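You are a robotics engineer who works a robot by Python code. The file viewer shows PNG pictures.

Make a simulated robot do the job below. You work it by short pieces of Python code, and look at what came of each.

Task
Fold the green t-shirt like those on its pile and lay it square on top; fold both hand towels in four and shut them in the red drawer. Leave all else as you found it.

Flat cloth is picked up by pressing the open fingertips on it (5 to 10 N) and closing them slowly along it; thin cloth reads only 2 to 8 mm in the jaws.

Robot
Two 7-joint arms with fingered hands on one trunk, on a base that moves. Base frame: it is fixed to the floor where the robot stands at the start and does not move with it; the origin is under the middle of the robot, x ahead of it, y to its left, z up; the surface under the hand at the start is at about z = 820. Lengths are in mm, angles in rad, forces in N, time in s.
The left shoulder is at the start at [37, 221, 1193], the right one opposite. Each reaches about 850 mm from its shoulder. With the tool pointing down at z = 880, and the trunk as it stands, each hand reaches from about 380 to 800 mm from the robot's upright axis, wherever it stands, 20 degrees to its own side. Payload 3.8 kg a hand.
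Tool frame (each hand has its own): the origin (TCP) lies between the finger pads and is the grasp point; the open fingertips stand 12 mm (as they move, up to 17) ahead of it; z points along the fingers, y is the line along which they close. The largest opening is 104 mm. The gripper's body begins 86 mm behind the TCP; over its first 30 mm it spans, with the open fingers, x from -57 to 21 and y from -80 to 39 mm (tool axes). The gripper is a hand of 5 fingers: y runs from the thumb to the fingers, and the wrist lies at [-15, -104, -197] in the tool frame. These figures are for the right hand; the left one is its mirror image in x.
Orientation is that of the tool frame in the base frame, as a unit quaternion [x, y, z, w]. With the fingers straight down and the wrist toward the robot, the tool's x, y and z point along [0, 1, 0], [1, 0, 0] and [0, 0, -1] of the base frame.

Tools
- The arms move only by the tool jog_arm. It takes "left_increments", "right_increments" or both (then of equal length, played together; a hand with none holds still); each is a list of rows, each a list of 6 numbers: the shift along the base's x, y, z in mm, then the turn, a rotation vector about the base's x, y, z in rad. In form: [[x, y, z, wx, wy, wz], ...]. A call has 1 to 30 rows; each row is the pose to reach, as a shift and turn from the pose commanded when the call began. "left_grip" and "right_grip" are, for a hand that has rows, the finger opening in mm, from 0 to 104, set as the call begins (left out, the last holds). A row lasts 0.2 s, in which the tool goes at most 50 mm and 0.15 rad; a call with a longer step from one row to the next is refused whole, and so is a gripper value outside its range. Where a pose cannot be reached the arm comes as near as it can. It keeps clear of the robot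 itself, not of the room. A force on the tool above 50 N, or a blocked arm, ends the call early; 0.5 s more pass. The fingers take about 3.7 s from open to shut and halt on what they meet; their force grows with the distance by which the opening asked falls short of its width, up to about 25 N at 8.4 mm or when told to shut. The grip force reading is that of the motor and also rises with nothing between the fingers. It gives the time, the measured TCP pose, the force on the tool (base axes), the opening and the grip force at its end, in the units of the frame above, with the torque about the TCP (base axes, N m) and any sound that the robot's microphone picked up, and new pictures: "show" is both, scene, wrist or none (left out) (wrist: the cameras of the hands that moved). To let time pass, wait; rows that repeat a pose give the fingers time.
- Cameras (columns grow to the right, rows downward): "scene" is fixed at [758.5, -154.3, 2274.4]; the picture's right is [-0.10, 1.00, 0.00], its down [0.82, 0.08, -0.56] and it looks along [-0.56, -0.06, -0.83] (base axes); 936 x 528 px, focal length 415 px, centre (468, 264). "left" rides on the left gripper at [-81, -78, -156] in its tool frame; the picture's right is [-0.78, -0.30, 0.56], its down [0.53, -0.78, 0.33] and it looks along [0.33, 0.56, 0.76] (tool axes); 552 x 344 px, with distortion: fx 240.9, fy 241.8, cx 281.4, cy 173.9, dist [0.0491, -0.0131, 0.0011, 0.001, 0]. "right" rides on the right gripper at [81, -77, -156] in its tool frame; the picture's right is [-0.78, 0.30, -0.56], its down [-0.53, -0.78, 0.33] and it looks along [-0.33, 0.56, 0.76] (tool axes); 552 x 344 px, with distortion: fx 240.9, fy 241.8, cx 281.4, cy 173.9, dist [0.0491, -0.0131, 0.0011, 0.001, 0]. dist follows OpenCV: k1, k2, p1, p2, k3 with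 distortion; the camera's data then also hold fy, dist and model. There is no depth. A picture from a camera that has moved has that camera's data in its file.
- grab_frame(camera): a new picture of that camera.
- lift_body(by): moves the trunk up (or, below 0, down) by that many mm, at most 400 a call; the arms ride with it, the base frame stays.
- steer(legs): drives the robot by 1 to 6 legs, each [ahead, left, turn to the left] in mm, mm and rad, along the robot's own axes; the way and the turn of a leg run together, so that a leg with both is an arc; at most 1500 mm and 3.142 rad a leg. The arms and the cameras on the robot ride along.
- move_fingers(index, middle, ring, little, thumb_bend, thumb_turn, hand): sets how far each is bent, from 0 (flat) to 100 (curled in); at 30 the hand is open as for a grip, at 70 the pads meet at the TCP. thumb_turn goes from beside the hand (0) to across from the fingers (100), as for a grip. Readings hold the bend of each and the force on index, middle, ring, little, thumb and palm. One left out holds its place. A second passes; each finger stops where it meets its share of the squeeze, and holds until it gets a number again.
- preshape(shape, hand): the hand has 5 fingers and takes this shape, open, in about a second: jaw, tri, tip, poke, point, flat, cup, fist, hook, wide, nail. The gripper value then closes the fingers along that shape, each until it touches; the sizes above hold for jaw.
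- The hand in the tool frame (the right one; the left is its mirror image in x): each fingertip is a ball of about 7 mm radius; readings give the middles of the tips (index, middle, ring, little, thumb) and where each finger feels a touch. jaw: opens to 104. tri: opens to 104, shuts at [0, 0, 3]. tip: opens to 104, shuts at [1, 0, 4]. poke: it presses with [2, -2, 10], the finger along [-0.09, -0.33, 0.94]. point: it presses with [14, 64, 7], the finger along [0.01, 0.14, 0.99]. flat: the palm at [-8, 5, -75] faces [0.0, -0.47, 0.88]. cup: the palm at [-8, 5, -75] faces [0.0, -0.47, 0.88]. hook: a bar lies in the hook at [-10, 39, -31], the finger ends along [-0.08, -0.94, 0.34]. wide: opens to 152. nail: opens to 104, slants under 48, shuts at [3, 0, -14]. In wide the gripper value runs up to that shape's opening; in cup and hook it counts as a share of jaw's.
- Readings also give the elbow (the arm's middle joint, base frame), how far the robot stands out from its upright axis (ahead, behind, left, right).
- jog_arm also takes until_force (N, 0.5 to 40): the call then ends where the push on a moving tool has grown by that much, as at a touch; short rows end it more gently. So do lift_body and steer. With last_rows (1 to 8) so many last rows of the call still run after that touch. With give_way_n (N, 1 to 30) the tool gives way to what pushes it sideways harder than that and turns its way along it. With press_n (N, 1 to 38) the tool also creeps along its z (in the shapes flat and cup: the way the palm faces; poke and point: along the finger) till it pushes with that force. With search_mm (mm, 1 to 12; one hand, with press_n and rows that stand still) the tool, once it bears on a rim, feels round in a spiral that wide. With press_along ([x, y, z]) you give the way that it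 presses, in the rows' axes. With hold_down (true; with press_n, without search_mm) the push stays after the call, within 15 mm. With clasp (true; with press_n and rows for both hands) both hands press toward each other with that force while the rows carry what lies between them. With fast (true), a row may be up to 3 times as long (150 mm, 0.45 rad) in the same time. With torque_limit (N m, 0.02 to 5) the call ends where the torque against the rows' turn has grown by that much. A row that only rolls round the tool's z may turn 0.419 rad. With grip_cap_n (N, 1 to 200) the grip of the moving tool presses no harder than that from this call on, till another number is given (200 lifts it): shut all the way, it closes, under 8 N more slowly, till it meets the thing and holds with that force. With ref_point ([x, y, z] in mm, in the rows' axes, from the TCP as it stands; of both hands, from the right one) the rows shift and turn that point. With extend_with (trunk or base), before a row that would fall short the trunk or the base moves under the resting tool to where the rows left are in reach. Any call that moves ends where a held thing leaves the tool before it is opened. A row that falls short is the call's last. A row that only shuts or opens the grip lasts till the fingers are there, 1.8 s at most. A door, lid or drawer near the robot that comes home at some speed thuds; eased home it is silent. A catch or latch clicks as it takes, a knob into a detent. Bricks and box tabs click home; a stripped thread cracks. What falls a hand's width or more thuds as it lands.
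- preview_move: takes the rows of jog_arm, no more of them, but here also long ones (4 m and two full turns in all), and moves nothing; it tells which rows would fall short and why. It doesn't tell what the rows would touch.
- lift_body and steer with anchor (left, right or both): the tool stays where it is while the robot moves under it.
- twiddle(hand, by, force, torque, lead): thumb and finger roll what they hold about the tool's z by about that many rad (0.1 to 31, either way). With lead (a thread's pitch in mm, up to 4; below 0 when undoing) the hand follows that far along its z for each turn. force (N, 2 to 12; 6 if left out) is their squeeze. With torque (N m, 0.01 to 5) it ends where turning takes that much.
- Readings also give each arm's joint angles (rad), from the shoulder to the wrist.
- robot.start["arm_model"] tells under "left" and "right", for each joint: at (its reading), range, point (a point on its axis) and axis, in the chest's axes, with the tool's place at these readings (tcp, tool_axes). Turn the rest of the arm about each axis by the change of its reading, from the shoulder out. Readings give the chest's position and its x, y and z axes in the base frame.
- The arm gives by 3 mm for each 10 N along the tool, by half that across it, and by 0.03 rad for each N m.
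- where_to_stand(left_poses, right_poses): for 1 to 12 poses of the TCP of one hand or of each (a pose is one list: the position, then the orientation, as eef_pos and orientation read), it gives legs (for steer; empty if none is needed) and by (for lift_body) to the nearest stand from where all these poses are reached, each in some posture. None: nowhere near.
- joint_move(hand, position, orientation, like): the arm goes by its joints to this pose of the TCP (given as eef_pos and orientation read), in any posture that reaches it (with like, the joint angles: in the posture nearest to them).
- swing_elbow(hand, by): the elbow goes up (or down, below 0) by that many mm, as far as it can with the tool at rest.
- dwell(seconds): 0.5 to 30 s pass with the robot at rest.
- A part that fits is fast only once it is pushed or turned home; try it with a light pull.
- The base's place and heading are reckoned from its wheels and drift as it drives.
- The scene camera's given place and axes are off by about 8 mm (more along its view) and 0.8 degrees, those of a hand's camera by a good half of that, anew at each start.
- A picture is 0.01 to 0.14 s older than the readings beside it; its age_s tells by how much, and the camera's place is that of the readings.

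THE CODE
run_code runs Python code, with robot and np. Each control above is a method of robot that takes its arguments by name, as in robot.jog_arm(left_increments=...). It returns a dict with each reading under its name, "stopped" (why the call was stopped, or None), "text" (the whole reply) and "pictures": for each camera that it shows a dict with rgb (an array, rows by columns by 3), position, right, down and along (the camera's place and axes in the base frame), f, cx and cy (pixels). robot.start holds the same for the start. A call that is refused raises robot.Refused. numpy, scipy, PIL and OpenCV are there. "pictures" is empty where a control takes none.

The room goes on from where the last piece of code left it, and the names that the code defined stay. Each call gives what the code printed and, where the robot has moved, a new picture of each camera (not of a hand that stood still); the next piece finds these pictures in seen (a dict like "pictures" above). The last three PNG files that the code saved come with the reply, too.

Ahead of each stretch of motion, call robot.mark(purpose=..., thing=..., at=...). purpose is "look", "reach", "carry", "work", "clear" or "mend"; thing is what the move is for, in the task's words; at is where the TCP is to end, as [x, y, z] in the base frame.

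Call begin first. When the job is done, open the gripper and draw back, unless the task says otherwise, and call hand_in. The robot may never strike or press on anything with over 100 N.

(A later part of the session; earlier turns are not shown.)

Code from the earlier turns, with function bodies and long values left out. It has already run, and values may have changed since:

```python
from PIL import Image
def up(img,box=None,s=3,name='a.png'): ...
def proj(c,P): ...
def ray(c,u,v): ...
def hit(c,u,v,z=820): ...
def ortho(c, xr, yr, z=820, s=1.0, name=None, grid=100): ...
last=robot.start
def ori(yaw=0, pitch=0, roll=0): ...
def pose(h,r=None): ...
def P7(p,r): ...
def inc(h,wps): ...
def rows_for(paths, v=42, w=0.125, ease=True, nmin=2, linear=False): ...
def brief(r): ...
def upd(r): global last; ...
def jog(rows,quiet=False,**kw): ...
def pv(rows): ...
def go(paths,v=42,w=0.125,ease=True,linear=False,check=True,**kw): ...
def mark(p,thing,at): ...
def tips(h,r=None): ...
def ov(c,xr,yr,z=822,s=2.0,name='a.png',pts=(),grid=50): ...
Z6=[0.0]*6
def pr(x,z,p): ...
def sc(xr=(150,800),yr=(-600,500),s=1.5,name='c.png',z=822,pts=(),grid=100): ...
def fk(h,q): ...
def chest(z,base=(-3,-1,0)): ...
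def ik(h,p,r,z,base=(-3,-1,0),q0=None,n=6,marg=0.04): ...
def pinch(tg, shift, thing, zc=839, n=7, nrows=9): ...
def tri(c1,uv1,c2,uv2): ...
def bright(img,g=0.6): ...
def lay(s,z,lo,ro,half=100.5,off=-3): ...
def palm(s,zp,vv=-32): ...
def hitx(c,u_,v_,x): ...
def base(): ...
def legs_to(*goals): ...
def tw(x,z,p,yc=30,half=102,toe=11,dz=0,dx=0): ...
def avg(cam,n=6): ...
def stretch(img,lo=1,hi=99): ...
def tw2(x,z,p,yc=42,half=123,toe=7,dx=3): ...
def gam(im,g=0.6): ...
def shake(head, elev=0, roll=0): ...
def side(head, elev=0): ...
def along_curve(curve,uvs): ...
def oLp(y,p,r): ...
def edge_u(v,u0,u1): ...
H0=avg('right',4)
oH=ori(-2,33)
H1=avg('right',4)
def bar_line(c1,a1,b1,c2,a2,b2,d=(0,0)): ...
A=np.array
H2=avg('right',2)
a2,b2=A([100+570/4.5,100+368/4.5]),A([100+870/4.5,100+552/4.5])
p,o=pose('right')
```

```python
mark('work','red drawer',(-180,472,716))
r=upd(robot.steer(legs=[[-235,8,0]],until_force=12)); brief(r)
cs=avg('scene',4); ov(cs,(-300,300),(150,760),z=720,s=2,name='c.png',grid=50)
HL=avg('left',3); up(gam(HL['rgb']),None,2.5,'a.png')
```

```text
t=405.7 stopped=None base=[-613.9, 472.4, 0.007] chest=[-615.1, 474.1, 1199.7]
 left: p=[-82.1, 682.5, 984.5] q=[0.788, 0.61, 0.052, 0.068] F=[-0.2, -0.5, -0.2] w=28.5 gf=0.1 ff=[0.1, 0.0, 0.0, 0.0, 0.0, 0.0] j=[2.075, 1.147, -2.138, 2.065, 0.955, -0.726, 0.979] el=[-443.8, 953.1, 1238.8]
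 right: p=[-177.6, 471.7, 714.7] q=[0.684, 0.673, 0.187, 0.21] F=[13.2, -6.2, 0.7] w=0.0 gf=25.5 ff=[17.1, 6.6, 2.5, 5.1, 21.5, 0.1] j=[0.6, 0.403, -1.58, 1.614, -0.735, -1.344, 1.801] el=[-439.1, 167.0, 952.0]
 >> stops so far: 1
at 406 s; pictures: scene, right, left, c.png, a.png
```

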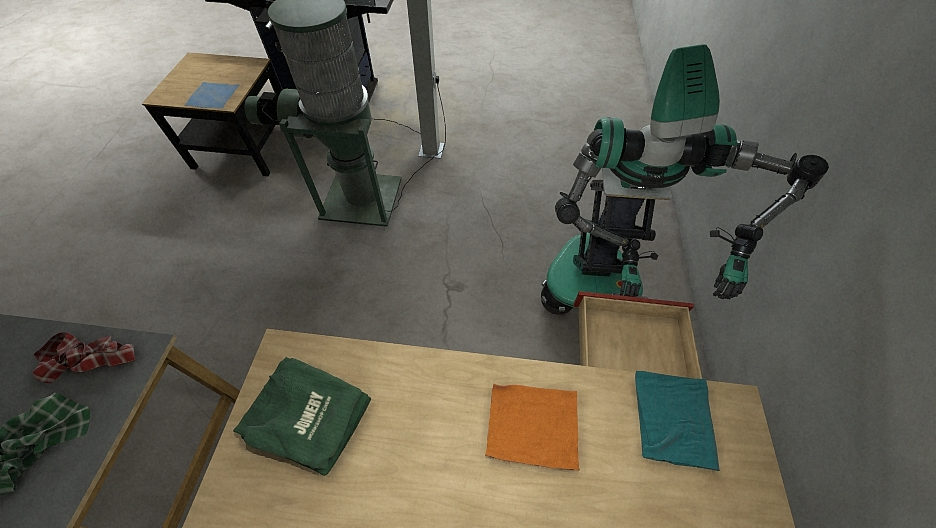

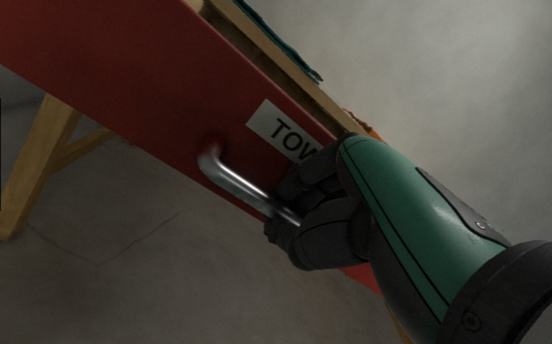

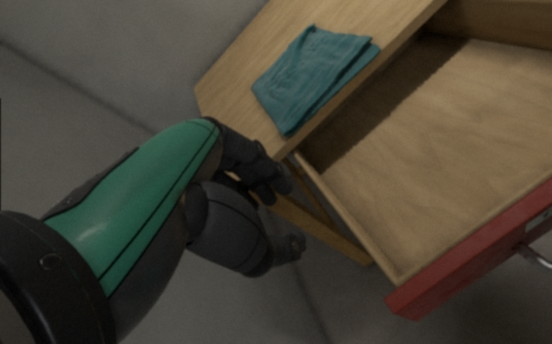

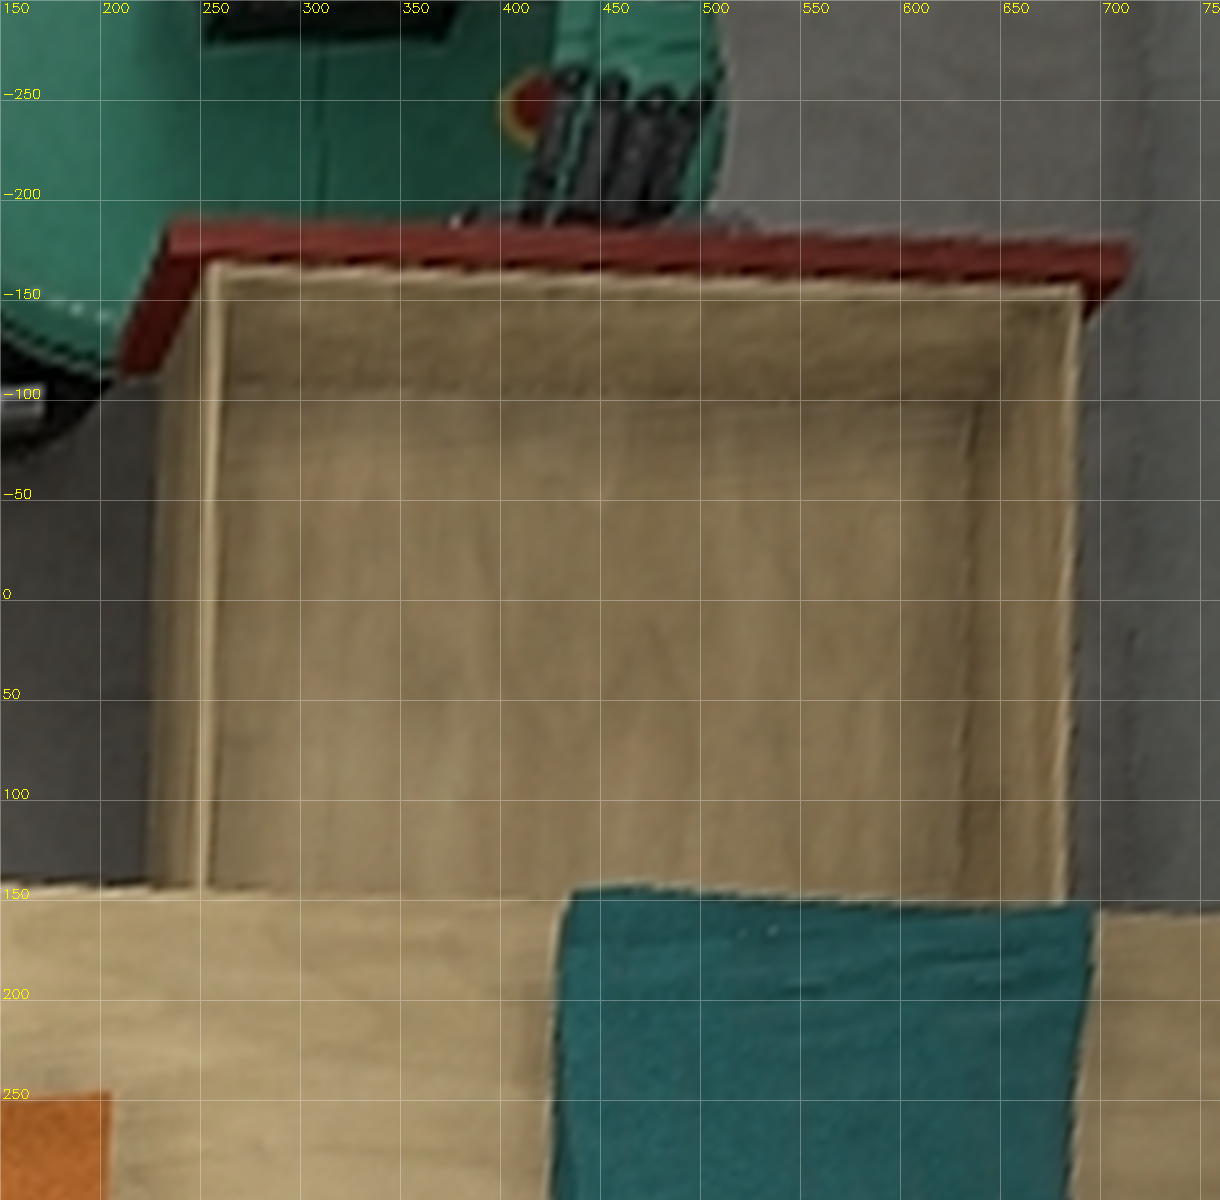

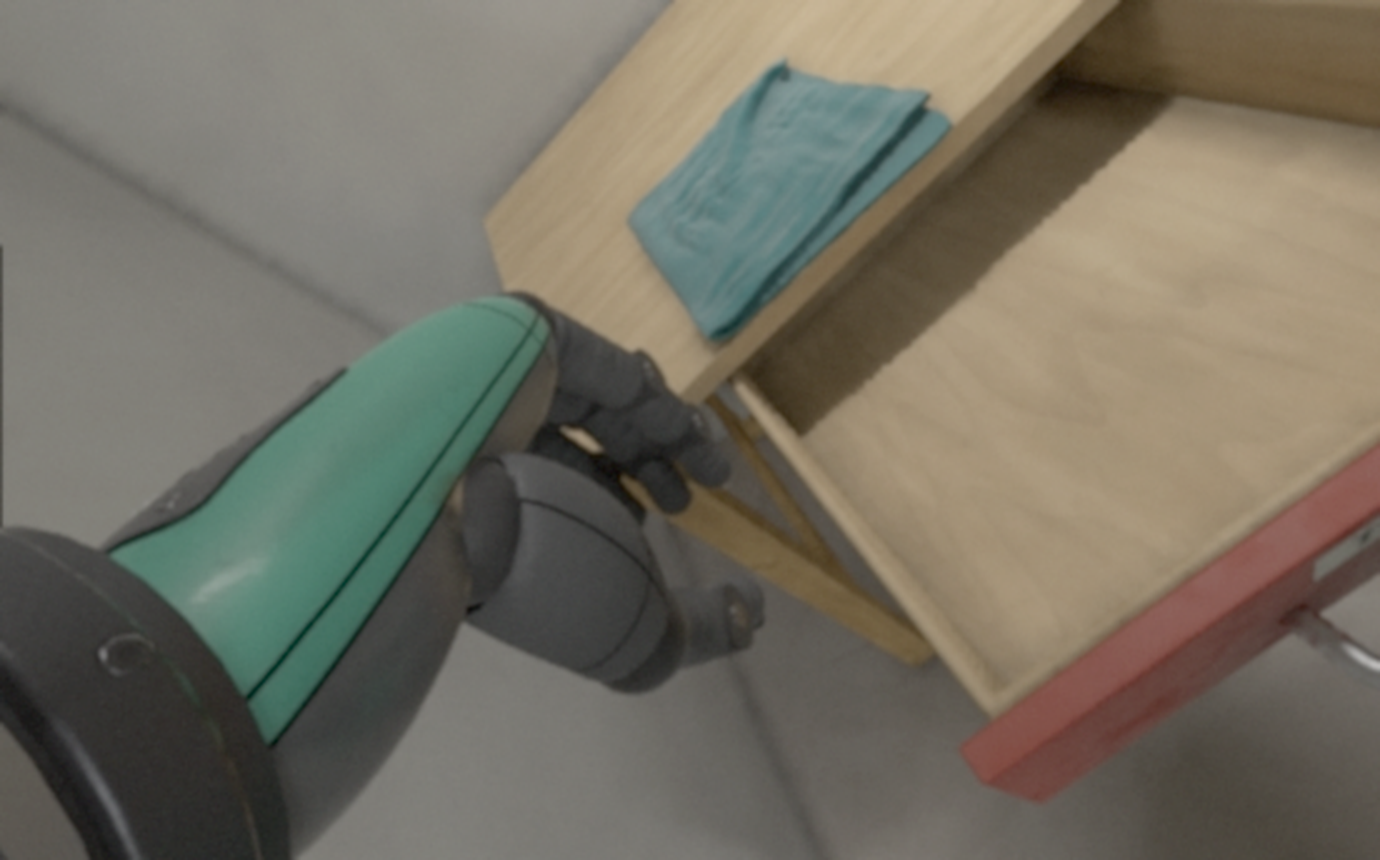

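```python
cs=avg('scene',8); up(gam(cs['rgb'],0.7),(560,210,720,390),6,'a.png')
print([l for l in r['text'].split('\n') if 'stands out' in l or 'trunk' in l])
print(tips('right').round())
for x in (-375,-385):
    print(x,ik('right',(349,436,832),ori(9,1,0),1200,(x,525,0),n=2),ik('left',(349,621,832),ori(-9,1,0),1200,(x,525,0),n=2))
for s in (3,-3): print(s,ori(9,1,s).apply([0,0,-1]).round(3))
```

```text
['trunk travel left (down, up): [-271.0, 185.0]', 'stands out: [590.0, 380.0, 550.0, 370.0]']
[[-168.  479.  715.]
 [-172.  460.  714.]
 [-167.  444.  722.]
 [-173.  430.  734.]
 [-180.  473.  711.]]
-375 (np.float64(0.0), array([ 1.2 ,  0.06, -0.92,  0.54,  0.65, -0.82,  0.29]), array([ -65.,  309., 1083.])) (np.float64(0.0), array([ 1.2 ,  0.08, -0.91,  0.56,  0.65, -0.82,  0.28]), array([ -66.,  746., 1081.]))
-385 (np.float64(0.0), array([ 1.3 , -0.07, -0.87,  0.24,  0.71, -0.71,  0.14]), array([ -68.,  346., 1112.])) (np.float64(0.0), array([ 1.28, -0.02, -0.91,  0.31,  0.73, -0.73,  0.16]), array([ -69.,  716., 1105.]))
3 [-0.009 -0.054  0.998]
-3 [-0.025  0.049  0.998]
at 406 s; pictures: a.png
```

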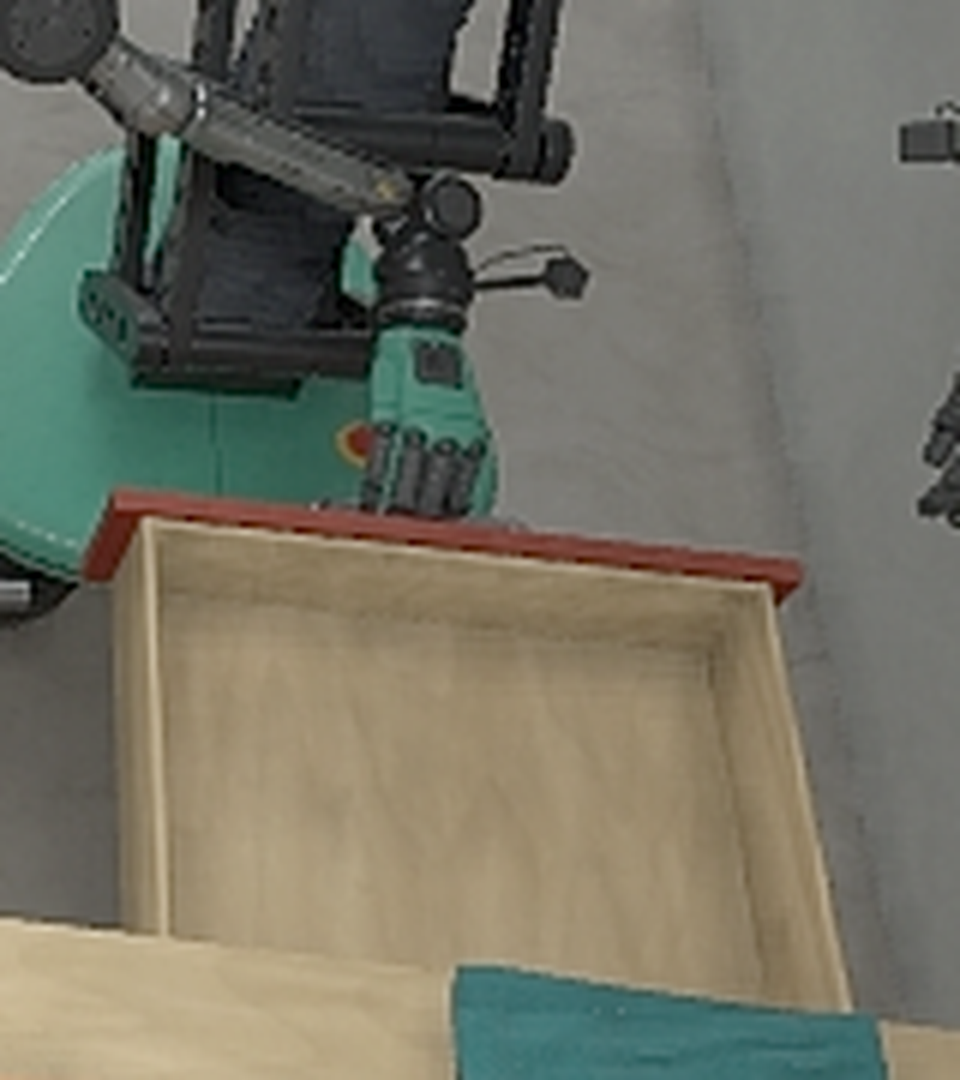

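```python
dS=A([4.2,2.4]); P=lambda X,Y:A([560+X/6,210+Y/6])+dS
for z in (755,765): print('rim',z,hit(cs,*P(158,528),z).round(),hit(cs,*P(765,592),z).round(),hit(cs,*P(168,935),z).round(),hit(cs,*P(845,1005),z).round())
for z in (660,670,680): print('floor',z,hit(cs,*P(712,650),z).round(),hit(cs,*P(765,990),z).round())
print('panel',hit(cs,*P(112,492),781).round(),hit(cs,*P(803,565),781).round(),'table edge',hit(cs,*P(200,940),820).round(),hit(cs,*P(920,1025),820).round())
for z in (720,760,800): print('knee',z,hit(cs,*P(490,175),z).round(),hit(cs,*P(575,155),z).round())
HL=avg('left',2)
print('floor corner by 2 cams', tri(cs,P(765,592),HL,A([1000,700])/2.5+[-2,2.6]))
for z in (665,675): print(z,hit(HL,1060/2.5,78/2.5,z).round(),hit(HL,1370/2.5,125/2.5,z).round())
```

```text
rim 755 [-130.  272.  755.] [-120.  682.  755.] [165. 259. 755.] [169. 673. 755.]
rim 765 [-124.  269.  765.] [-115.  676.  765.] [169. 256. 765.] [173. 668. 765.]
floor 660 [-124.  687.  660.] [127. 675. 660.]
floor 670 [-118.  682.  670.] [131. 669. 670.]
floor 680 [-113.  676.  680.] [135. 664. 680.]
panel [-140.  235.  781.] [-129.  697.  781.] table edge [191. 260. 820.] [202. 679. 820.]
knee 720 [-494.  561.  720.] [-521.  630.  720.]
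knee 760 [-462.  542.  760.] [-488.  610.  760.]
knee 800 [-430.  524.  800.] [-455.  590.  800.]
floor corner by 2 cams (array([-106.,  668.,  780.]), 0.2)
665 [322. 222. 665.] [ 60. 226. 665.]
675 [310. 231. 675.] [ 54. 235. 675.]
at 406 s; pictures: none, as the robot has not moved
```

```python
mark('clear','red drawer',(-205,472,790))
p,o=pose('right'); zt=o.apply([0,0,1])
r=jog({'right':inc('right',[(p+[1,-1,0],o)]*4+[(p-zt*s+[1,-1,0],o) for s in (10,30,58)])},right_grip=34,quiet=True)
mark('reach','teal hand towel',(349,436,850))
oRt=ori(9,1,3); oLt=ori(-9,1,-3)
b=base(); print(b,oLt.apply([0,0,-1]).round(3))
r=go({'right':[((-175,455,850),ori(2,26,1)),((-30,410,895),ori(6,12,2)),((b[0]+715,b[1]-83,885),oRt)],
      'left':[((-60,665,975),ori(-14,9,0)),((20,620,930),ori(-12,5,-2)),((b[0]+715,b[1]+107,885),oLt)]},v=42,left_grip=36,right_grip=36,quiet=True)
r=upd(robot.steer(legs=legs_to((-368,520,0.0)))); brief(r)
cs=avg('scene',5); cr=avg('right',3); cl=avg('left',3)
a=ov(cl,(150,540),(350,700),z=826,s=2.2,name=None,grid=50); b_=ov(cr,(150,540),(350,700),z=826,s=2.2,name=None,grid=50)
Image.fromarray(gam(np.hstack([a,b_]))).save('a.png'); up(gam(cs['rgb'],0.7),(560,250,760,480),4.5,'b.png')
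```

```text
[-6.139e+02  4.724e+02  7.000e-03] [-0.009  0.054  0.998]
t=413.2 stopped=None base=[-364.8, 518.4, -0.013] chest=[-370.9, 517.8, 1199.5]
 left: p=[349.5, 609.9, 886.1] q=[0.766, 0.642, -0.015, 0.025] F=[0.0, -0.3, -0.1] w=33.7 gf=0.0 ff=[0.1, 0.1, 0.0, 0.1, 0.0, 0.1] j=[1.616, 0.267, -1.944, 0.806, 1.527, -0.635, 0.539] el=[-39.1, 785.9, 1172.0]
 right: p=[346.0, 420.8, 885.5] q=[0.654, 0.756, 0.027, -0.012] F=[0.0, -0.1, 0.4] w=36.3 gf=0.0 ff=[0.0, 0.0, 0.1, 0.0, 0.0, 0.0] j=[1.271, 0.239, -1.11, 0.82, 0.84, -0.916, 0.433] el=[-60.0, 249.8, 1096.9]
 >> stops so far: 1
at 413 s; pictures: scene, right, left, a.png, b.png
```

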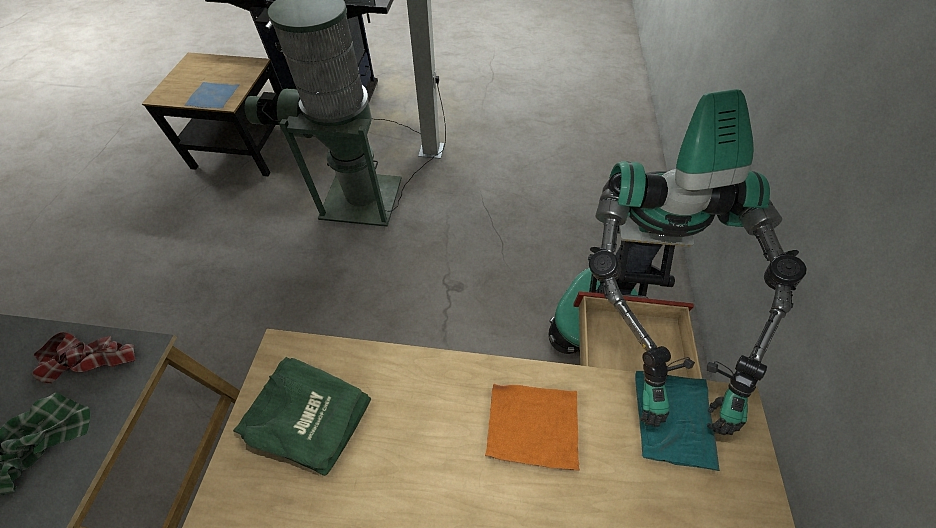

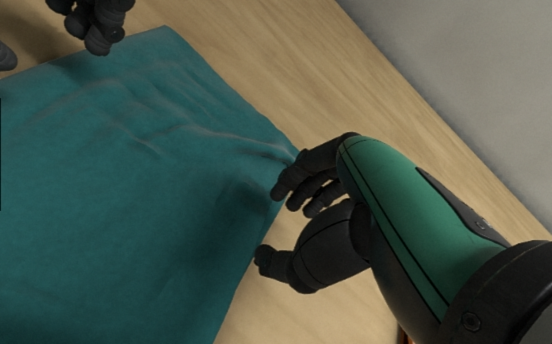

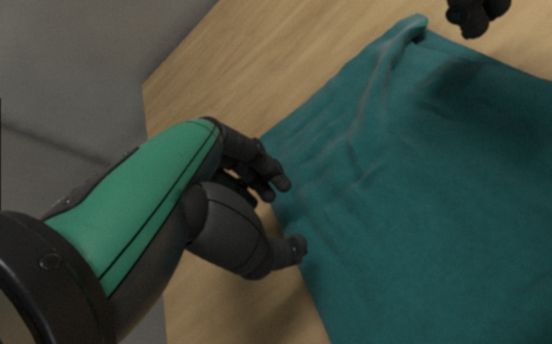

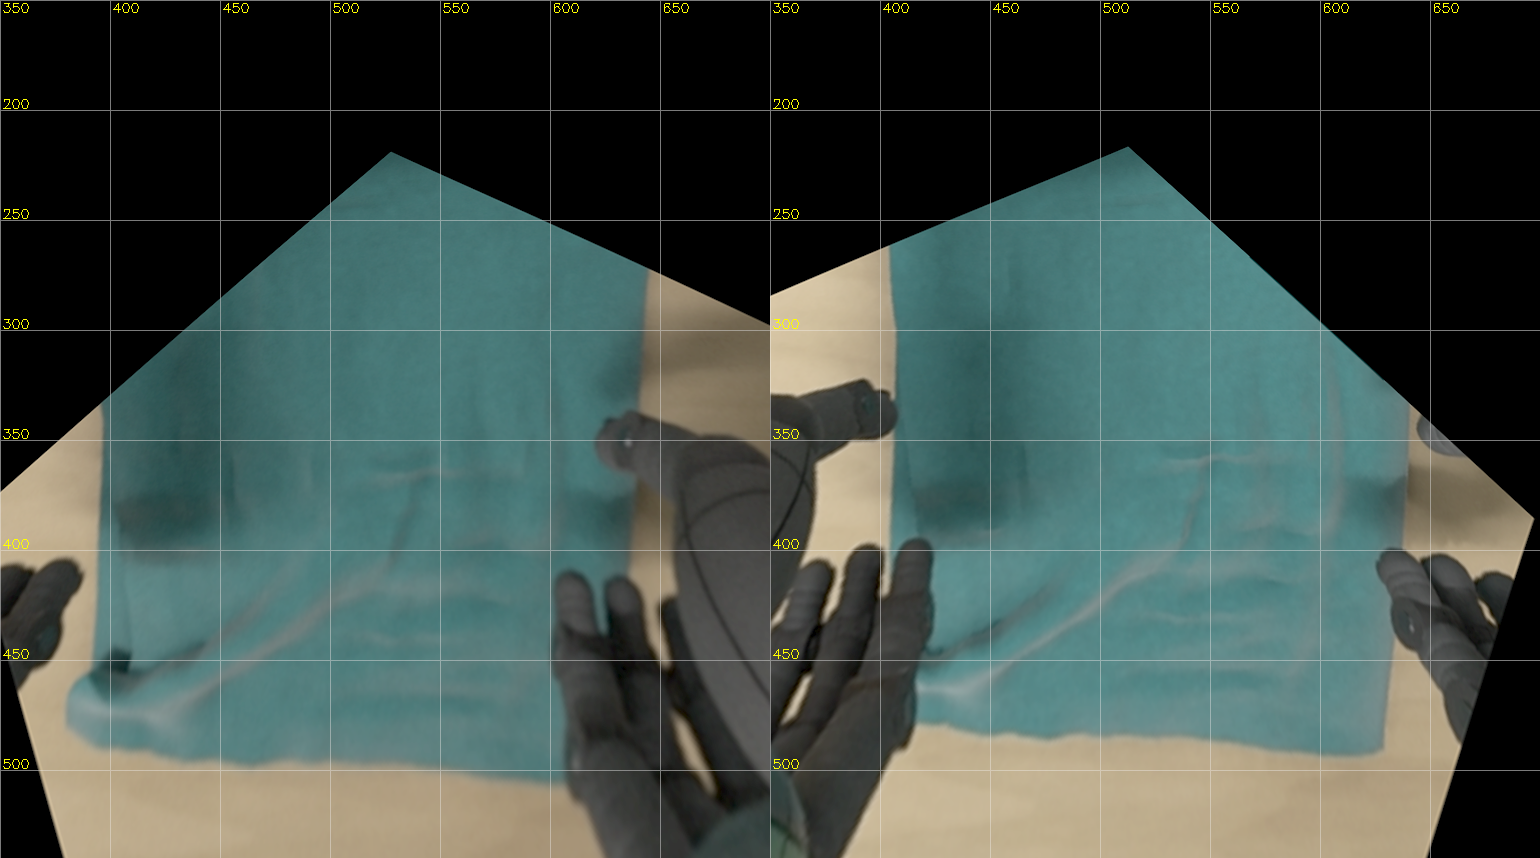

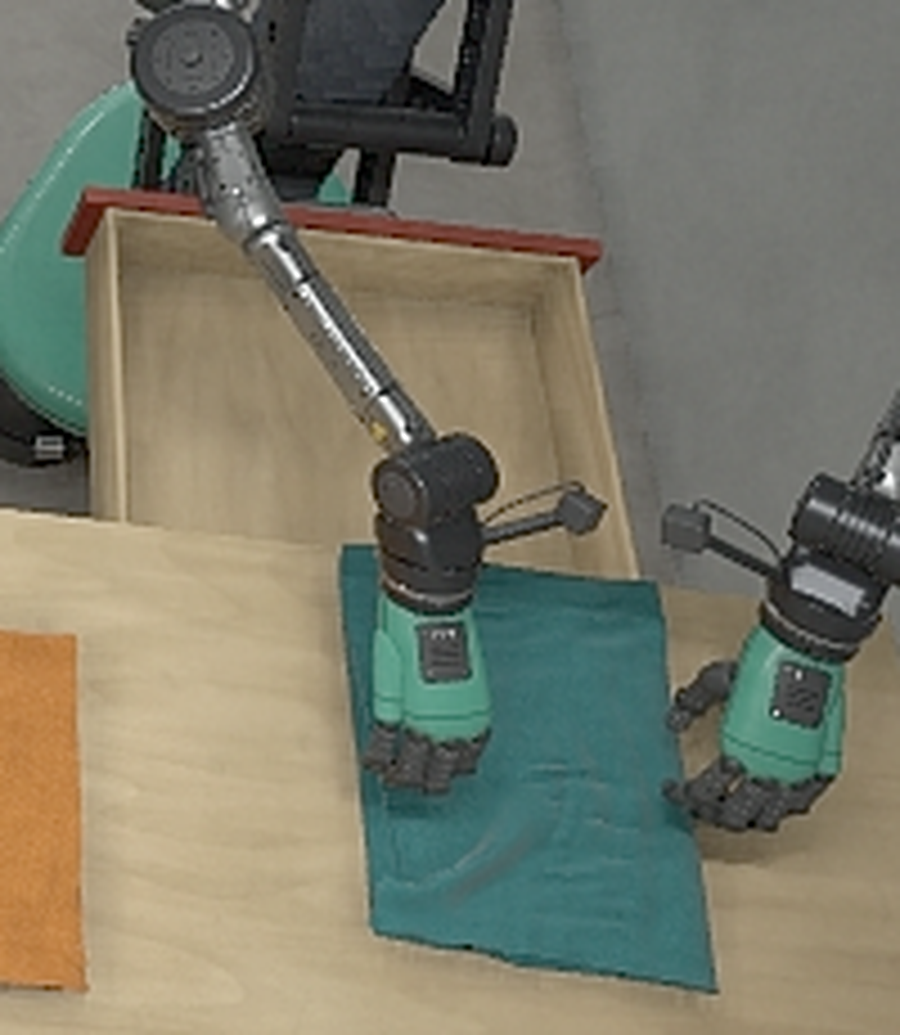

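```python
tl,tr=tips('left'),tips('right'); print(tl.round(1),tr.round(1))
print(proj(cs,tl[4])-A([711.1,409.3]),proj(cs,tl[0])-A([560+677/4.5,250+790/4.5]))
dS=A([4.2,2.4]); P=lambda X,Y:A([560+X/4.5,250+Y/4.5])+dS
for nm,q,z in [('near hem',(342,546),823),('near fold',(655,583),828),('far hem',(372,933),826),('far fold',(718,993),826)]: print(nm,hit(cs,*P(*q),z).round(1))
```

```text
[[373.6 600.2 883.3]
 [376.5 615.7 882.5]
 [379.5 633.3 885.5]
 [383.6 648.2 895.4]
 [323.9 614.8 882.5]] [[369.3 431.1 882.7]
 [372.2 413.7 880.9]
 [375.4 397.4 884.7]
 [378.4 381.6 895.3]
 [320.8 417.5 881.7]]
[4.49906966 2.7024716 ] [4.21959939 1.82980745]
near hem [195.  409.8 823. ]
near fold [203.  648.3 828. ]
far hem [480.5 392.5 826. ]
far fold [495.8 627.7 826. ]
at 413 s; pictures: none, as the robot has not moved
```

```python
oRt=ori(9,0.8,2); oLt=ori(-9,0.4,-2)
mark('reach','teal hand towel',(349,433,835))
r=go({'left':[((349.5,619,843),oLt)],'right':[((349,433,843),oRt)]},v=14,quiet=True,left_grip=42,right_grip=42)
r=jog({'left':[Z6]*5,'right':[Z6]*5},press_n=8,quiet=True)
for h in('left','right'): print(h,last[h+'_eef_pos'],last[h+'_ft_force'],tips(h)[[0,1,4]].round(1).tolist())
mark('work','teal hand towel',last['right_eef_pos'])
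r=jog({'left':[Z6]*13,'right':[Z6]*13},press_n=8,left_grip=0,right_grip=0)
for h in('left','right'): print(h,tips(h)[[0,1,4]].round(1).tolist())
cr=avg('right',2); cl=avg('left',2)
Image.fromarray(gam(np.hstack([cl['rgb'],cr['rgb']]))).resize((1656,516),Image.LANCZOS).save('a.png')
cs=avg('scene',3); up(gam(cs['rgb'],0.7),(610,350,750,480),7,'b.png')
```

```text
left [350.5, 618.7, 836.5] [0.0, 1.0, 7.8] [[377.3, 607.9, 832.4], [379.8, 625.4, 833.6], [321.8, 623.1, 832.6]]
right [349.4, 433.4, 834.9] [0.0, -0.7, 7.3] [[377.0, 443.3, 830.8], [378.8, 426.9, 831.1], [320.8, 429.1, 831.4]]
t=421.2 stopped=None base=[-364.6, 518.5, -0.013] chest=[-372.4, 518.2, 1199.4]
 left: p=[349.7, 618.2, 836.8] q=[0.759, 0.651, -0.012, 0.016] F=[-1.5, 0.0, 7.4] w=0.0 gf=25.0 ff=[0.1, 0.0, 0.0, 0.1, 0.1, 0.0] j=[1.501, 0.195, -1.918, 0.646, 1.515, -0.597, 0.483] el=[-40.9, 766.1, 1138.8]
 right: p=[349.2, 433.4, 834.8] q=[0.649, 0.76, 0.017, -0.008] F=[-1.2, -0.6, 7.9] w=0.0 gf=25.5 ff=[0.1, 0.0, 0.0, 0.0, 0.1, 0.0] j=[1.25, 0.094, -1.11, 0.56, 0.836, -0.787, 0.335] el=[-59.0, 293.0, 1090.1]
 >> left joints allow a turn about the tool's z of: [0.0, -0.698]
 >> right joints allow a turn about the tool's z of: [0.524, -0.175]
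 >> stops so far: 1
left [[351.9, 610.7, 832.5], [354.8, 625.8, 832.1], [337.1, 620.0, 833.9]]
right [[348.7, 438.8, 831.6], [350.5, 426.6, 830.4], [336.0, 432.4, 832.0]]
at 421 s; pictures: scene, right, left, a.png, b.png
```

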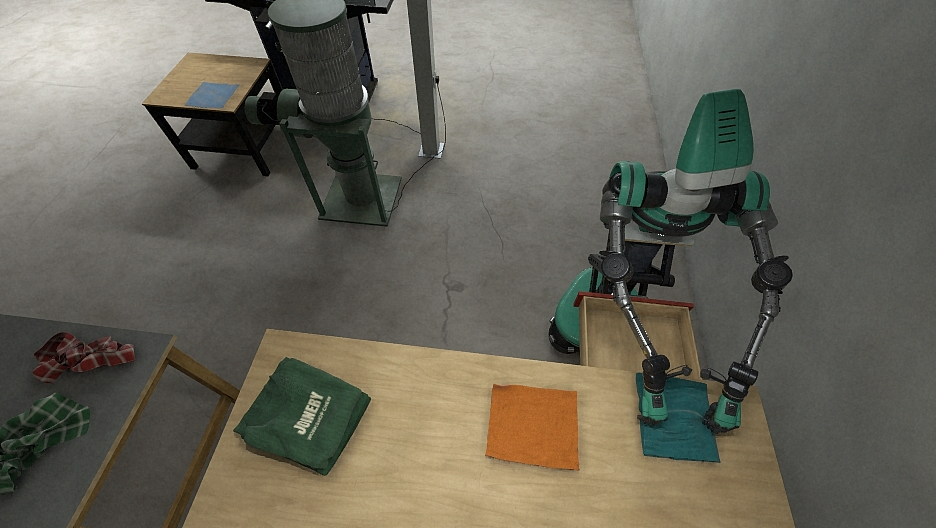

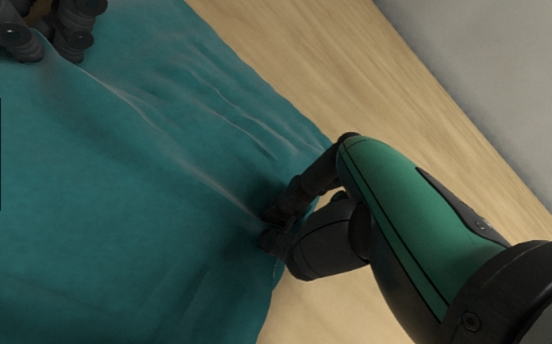

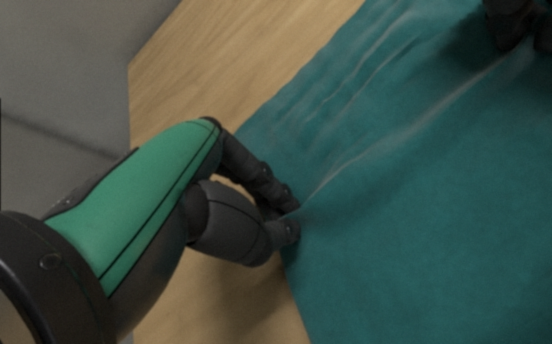

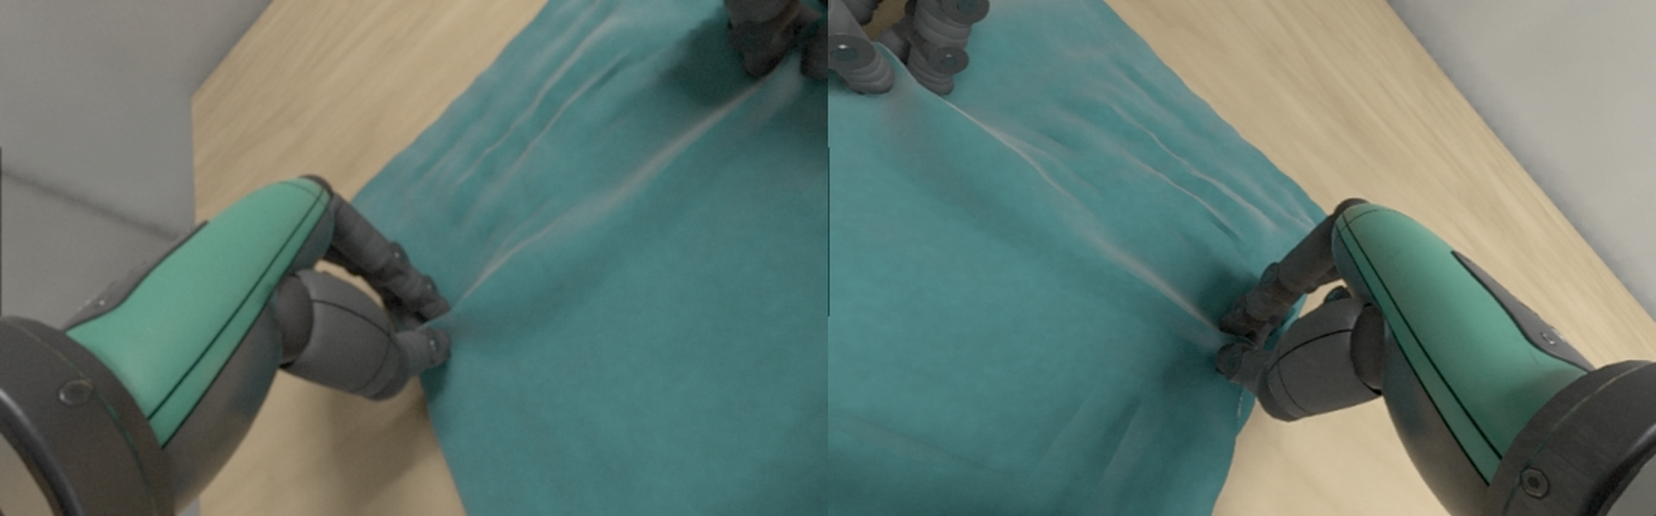

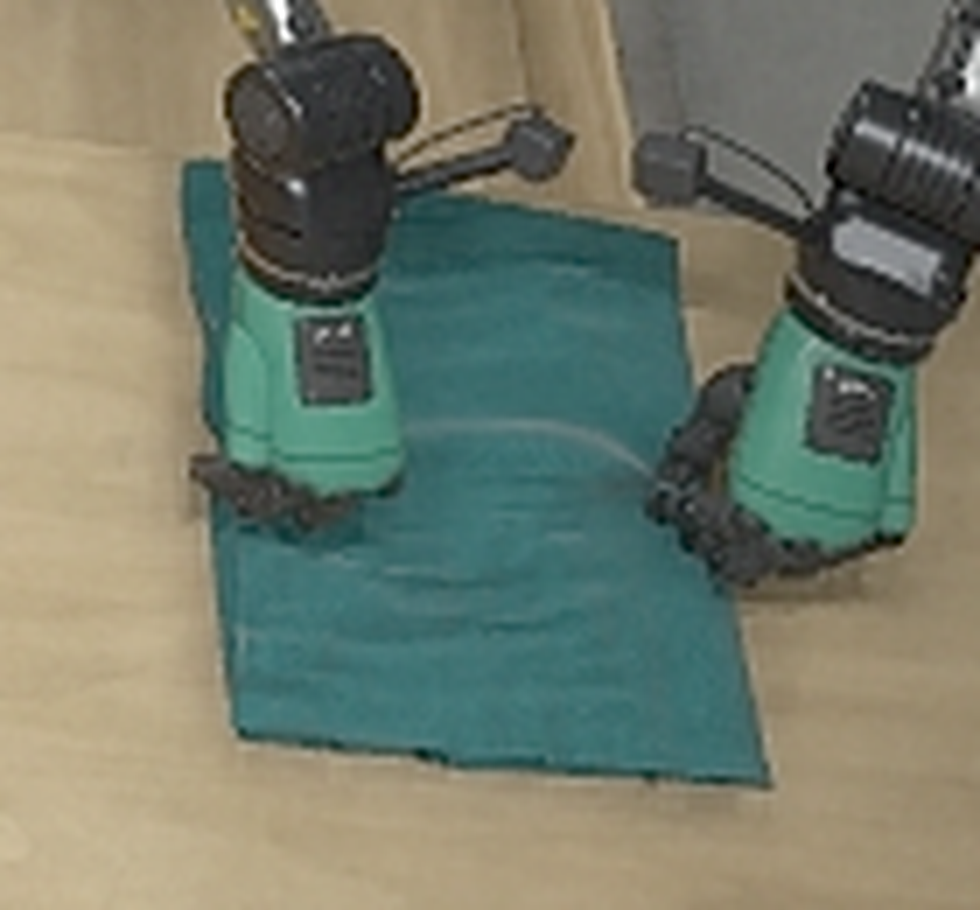

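```python
mark('work','teal hand towel',(330,433,1000))
r=go({'left':[((347,619,885),oLt)],'right':[((346,432,884),oRt)]},v=14)
cr=avg('right',2); cl=avg('left',2)
Image.fromarray(gam(np.hstack([cl['rgb'],cr['rgb']]))).resize((1656,516),Image.LANCZOS).save('a.png')
cs=avg('scene',3); up(gam(cs['rgb'],0.7),(610,350,750,480),7,'b.png')
```

```text
t=422.6 stopped=None base=[-364.6, 518.6, -0.013] chest=[-369.9, 518.3, 1199.3]
 left: p=[347.8, 619.8, 880.0] q=[0.762, 0.647, -0.012, 0.013] F=[-0.1, -0.5, -0.2] w=0.0 gf=24.9 ff=[0.0, 0.0, 0.1, 0.0, 0.1, 0.1] j=[1.599, 0.283, -1.911, 0.815, 1.468, -0.665, 0.557] el=[-39.9, 791.0, 1168.0]
 right: p=[346.5, 432.4, 879.3] q=[0.649, 0.76, 0.016, -0.009] F=[0.2, 0.3, 0.6] w=0.0 gf=24.8 ff=[0.0, 0.1, 0.0, 0.0, 0.0, 0.0] j=[1.271, 0.188, -1.094, 0.766, 0.81, -0.922, 0.408] el=[-57.9, 265.0, 1097.0]
 >> left joints allow a turn about the tool's z of: [0.524, -0.873]
 >> right joints allow a turn about the tool's z of: [0.698, -0.524]
 >> stops so far: 1
at 423 s; pictures: scene, right, left, a.png, b.png
```

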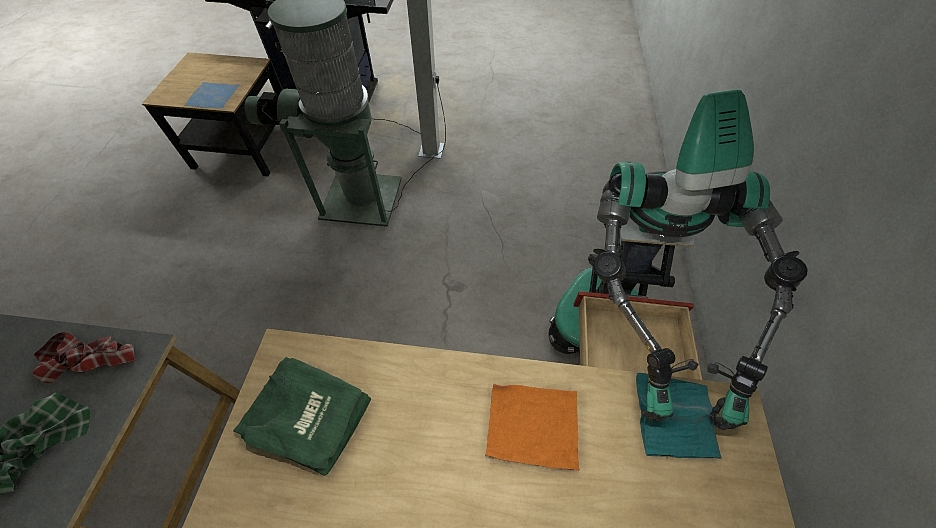

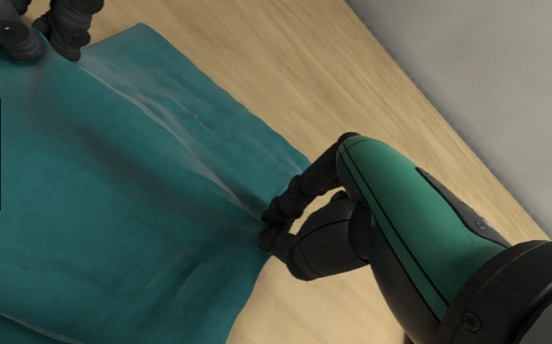

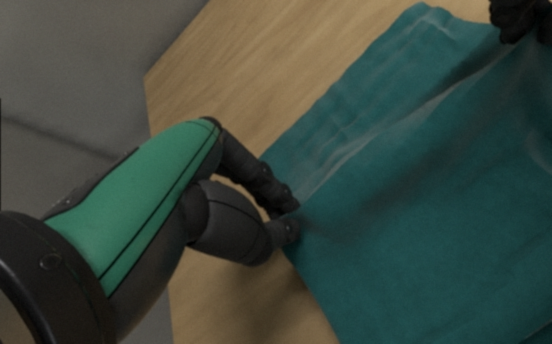

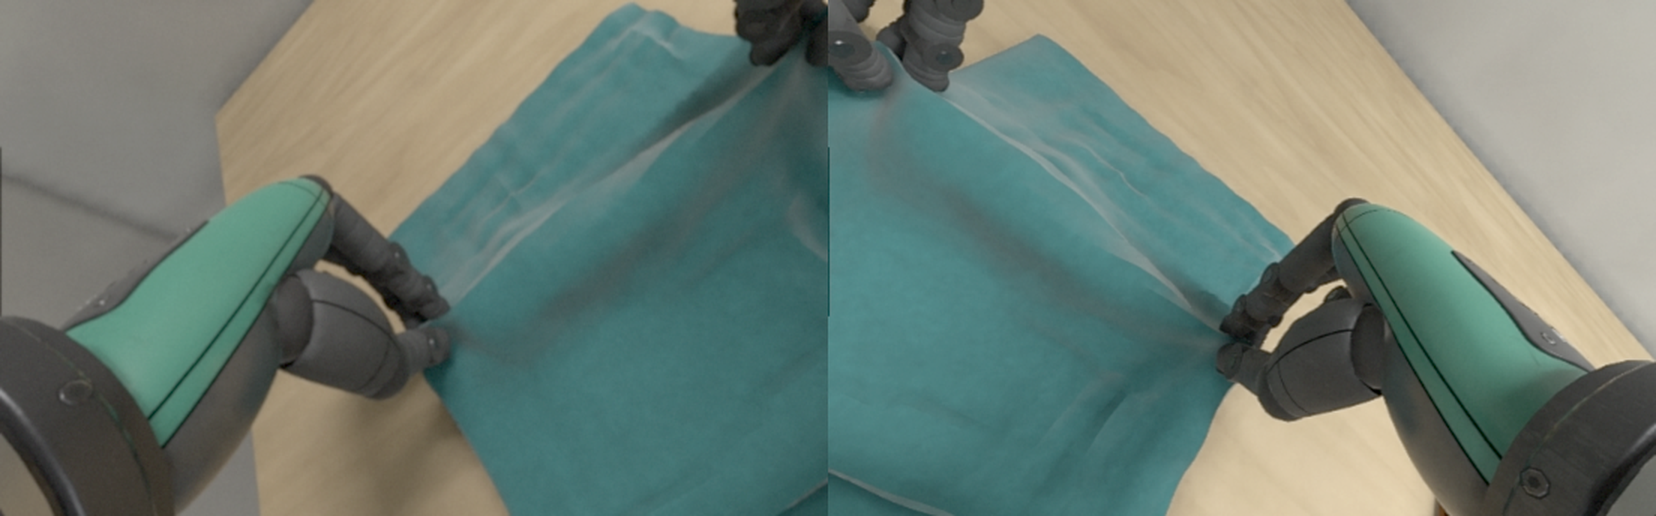

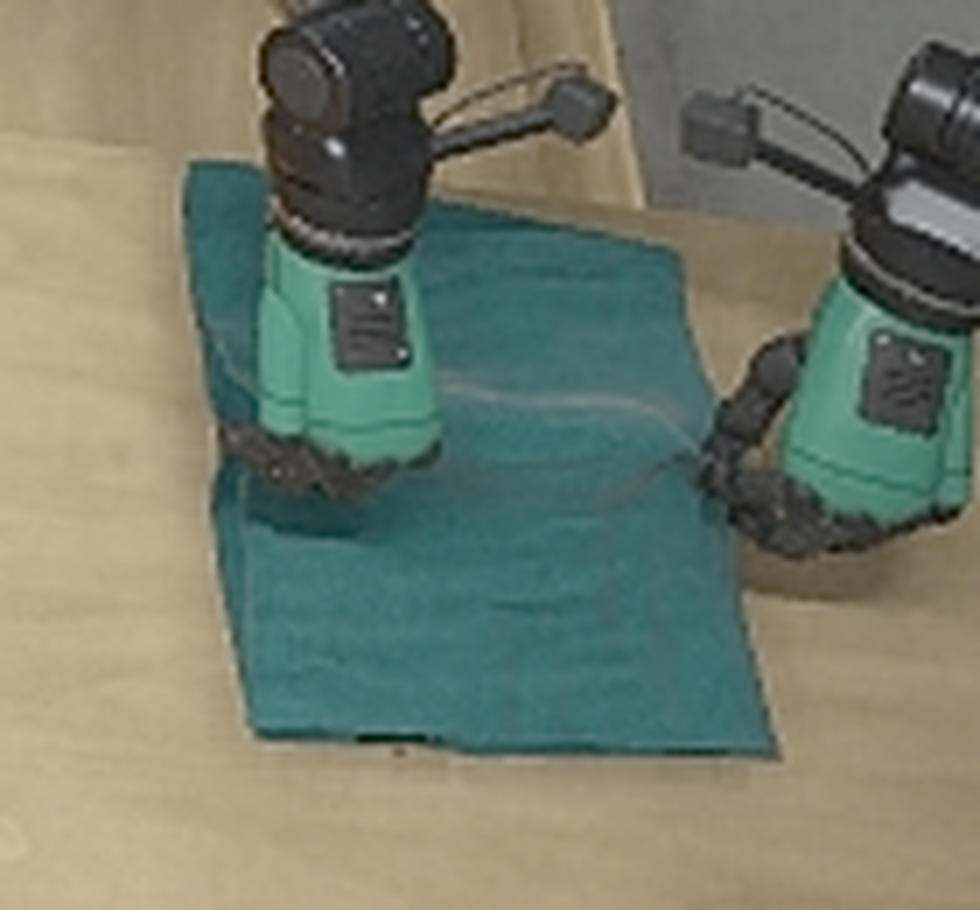

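```python
mark('mend','teal hand towel',(342,422,838))
r=go({'left':[((346,619,843),oLt)],'right':[((340,431,842),oRt)]},v=14,quiet=True)
r=jog({'left':[[0,0,1,0,0,0],[0,0,3,0,0,0]]+[[0,0,5,0,0,0]]*7,'right':[[0,0,1,0,0,0],[0,0,3,0,0,0],[0,0,5,0,0,0],[0,-3,5,0,0,0],[0,-6,5,0,0,0]]+[[0,-9,5,0,0,0]]*4},left_grip=54,right_grip=54,quiet=True)
for h in('left','right'): print(h,last[h+'_eef_pos'],tips(h)[[0,1,4]].round(1).tolist())
cr=avg('right',2); cl=avg('left',2)
a=ov(cl,(200,500),(350,700),z=828,s=2.2,name=None,grid=50); b_=ov(cr,(200,500),(350,700),z=828,s=2.2,name=None,grid=50,pts=[t[:2] for t in tips('right')])
Image.fromarray(gam(np.hstack([a,b_]))).save('a.png')
cs=avg('scene',5); up(gam(cs['rgb'],0.7),(610,350,750,480),7,'b.png')
```

```text
left [346.2, 618.5, 847.2] [[378.7, 607.5, 843.8], [382.4, 623.5, 843.1], [311.7, 623.6, 844.5]]
right [339.5, 422.2, 846.7] [[371.8, 433.9, 843.6], [374.7, 416.5, 842.2], [304.3, 416.8, 843.3]]
at 426 s; pictures: scene, right, left, a.png, b.png
```

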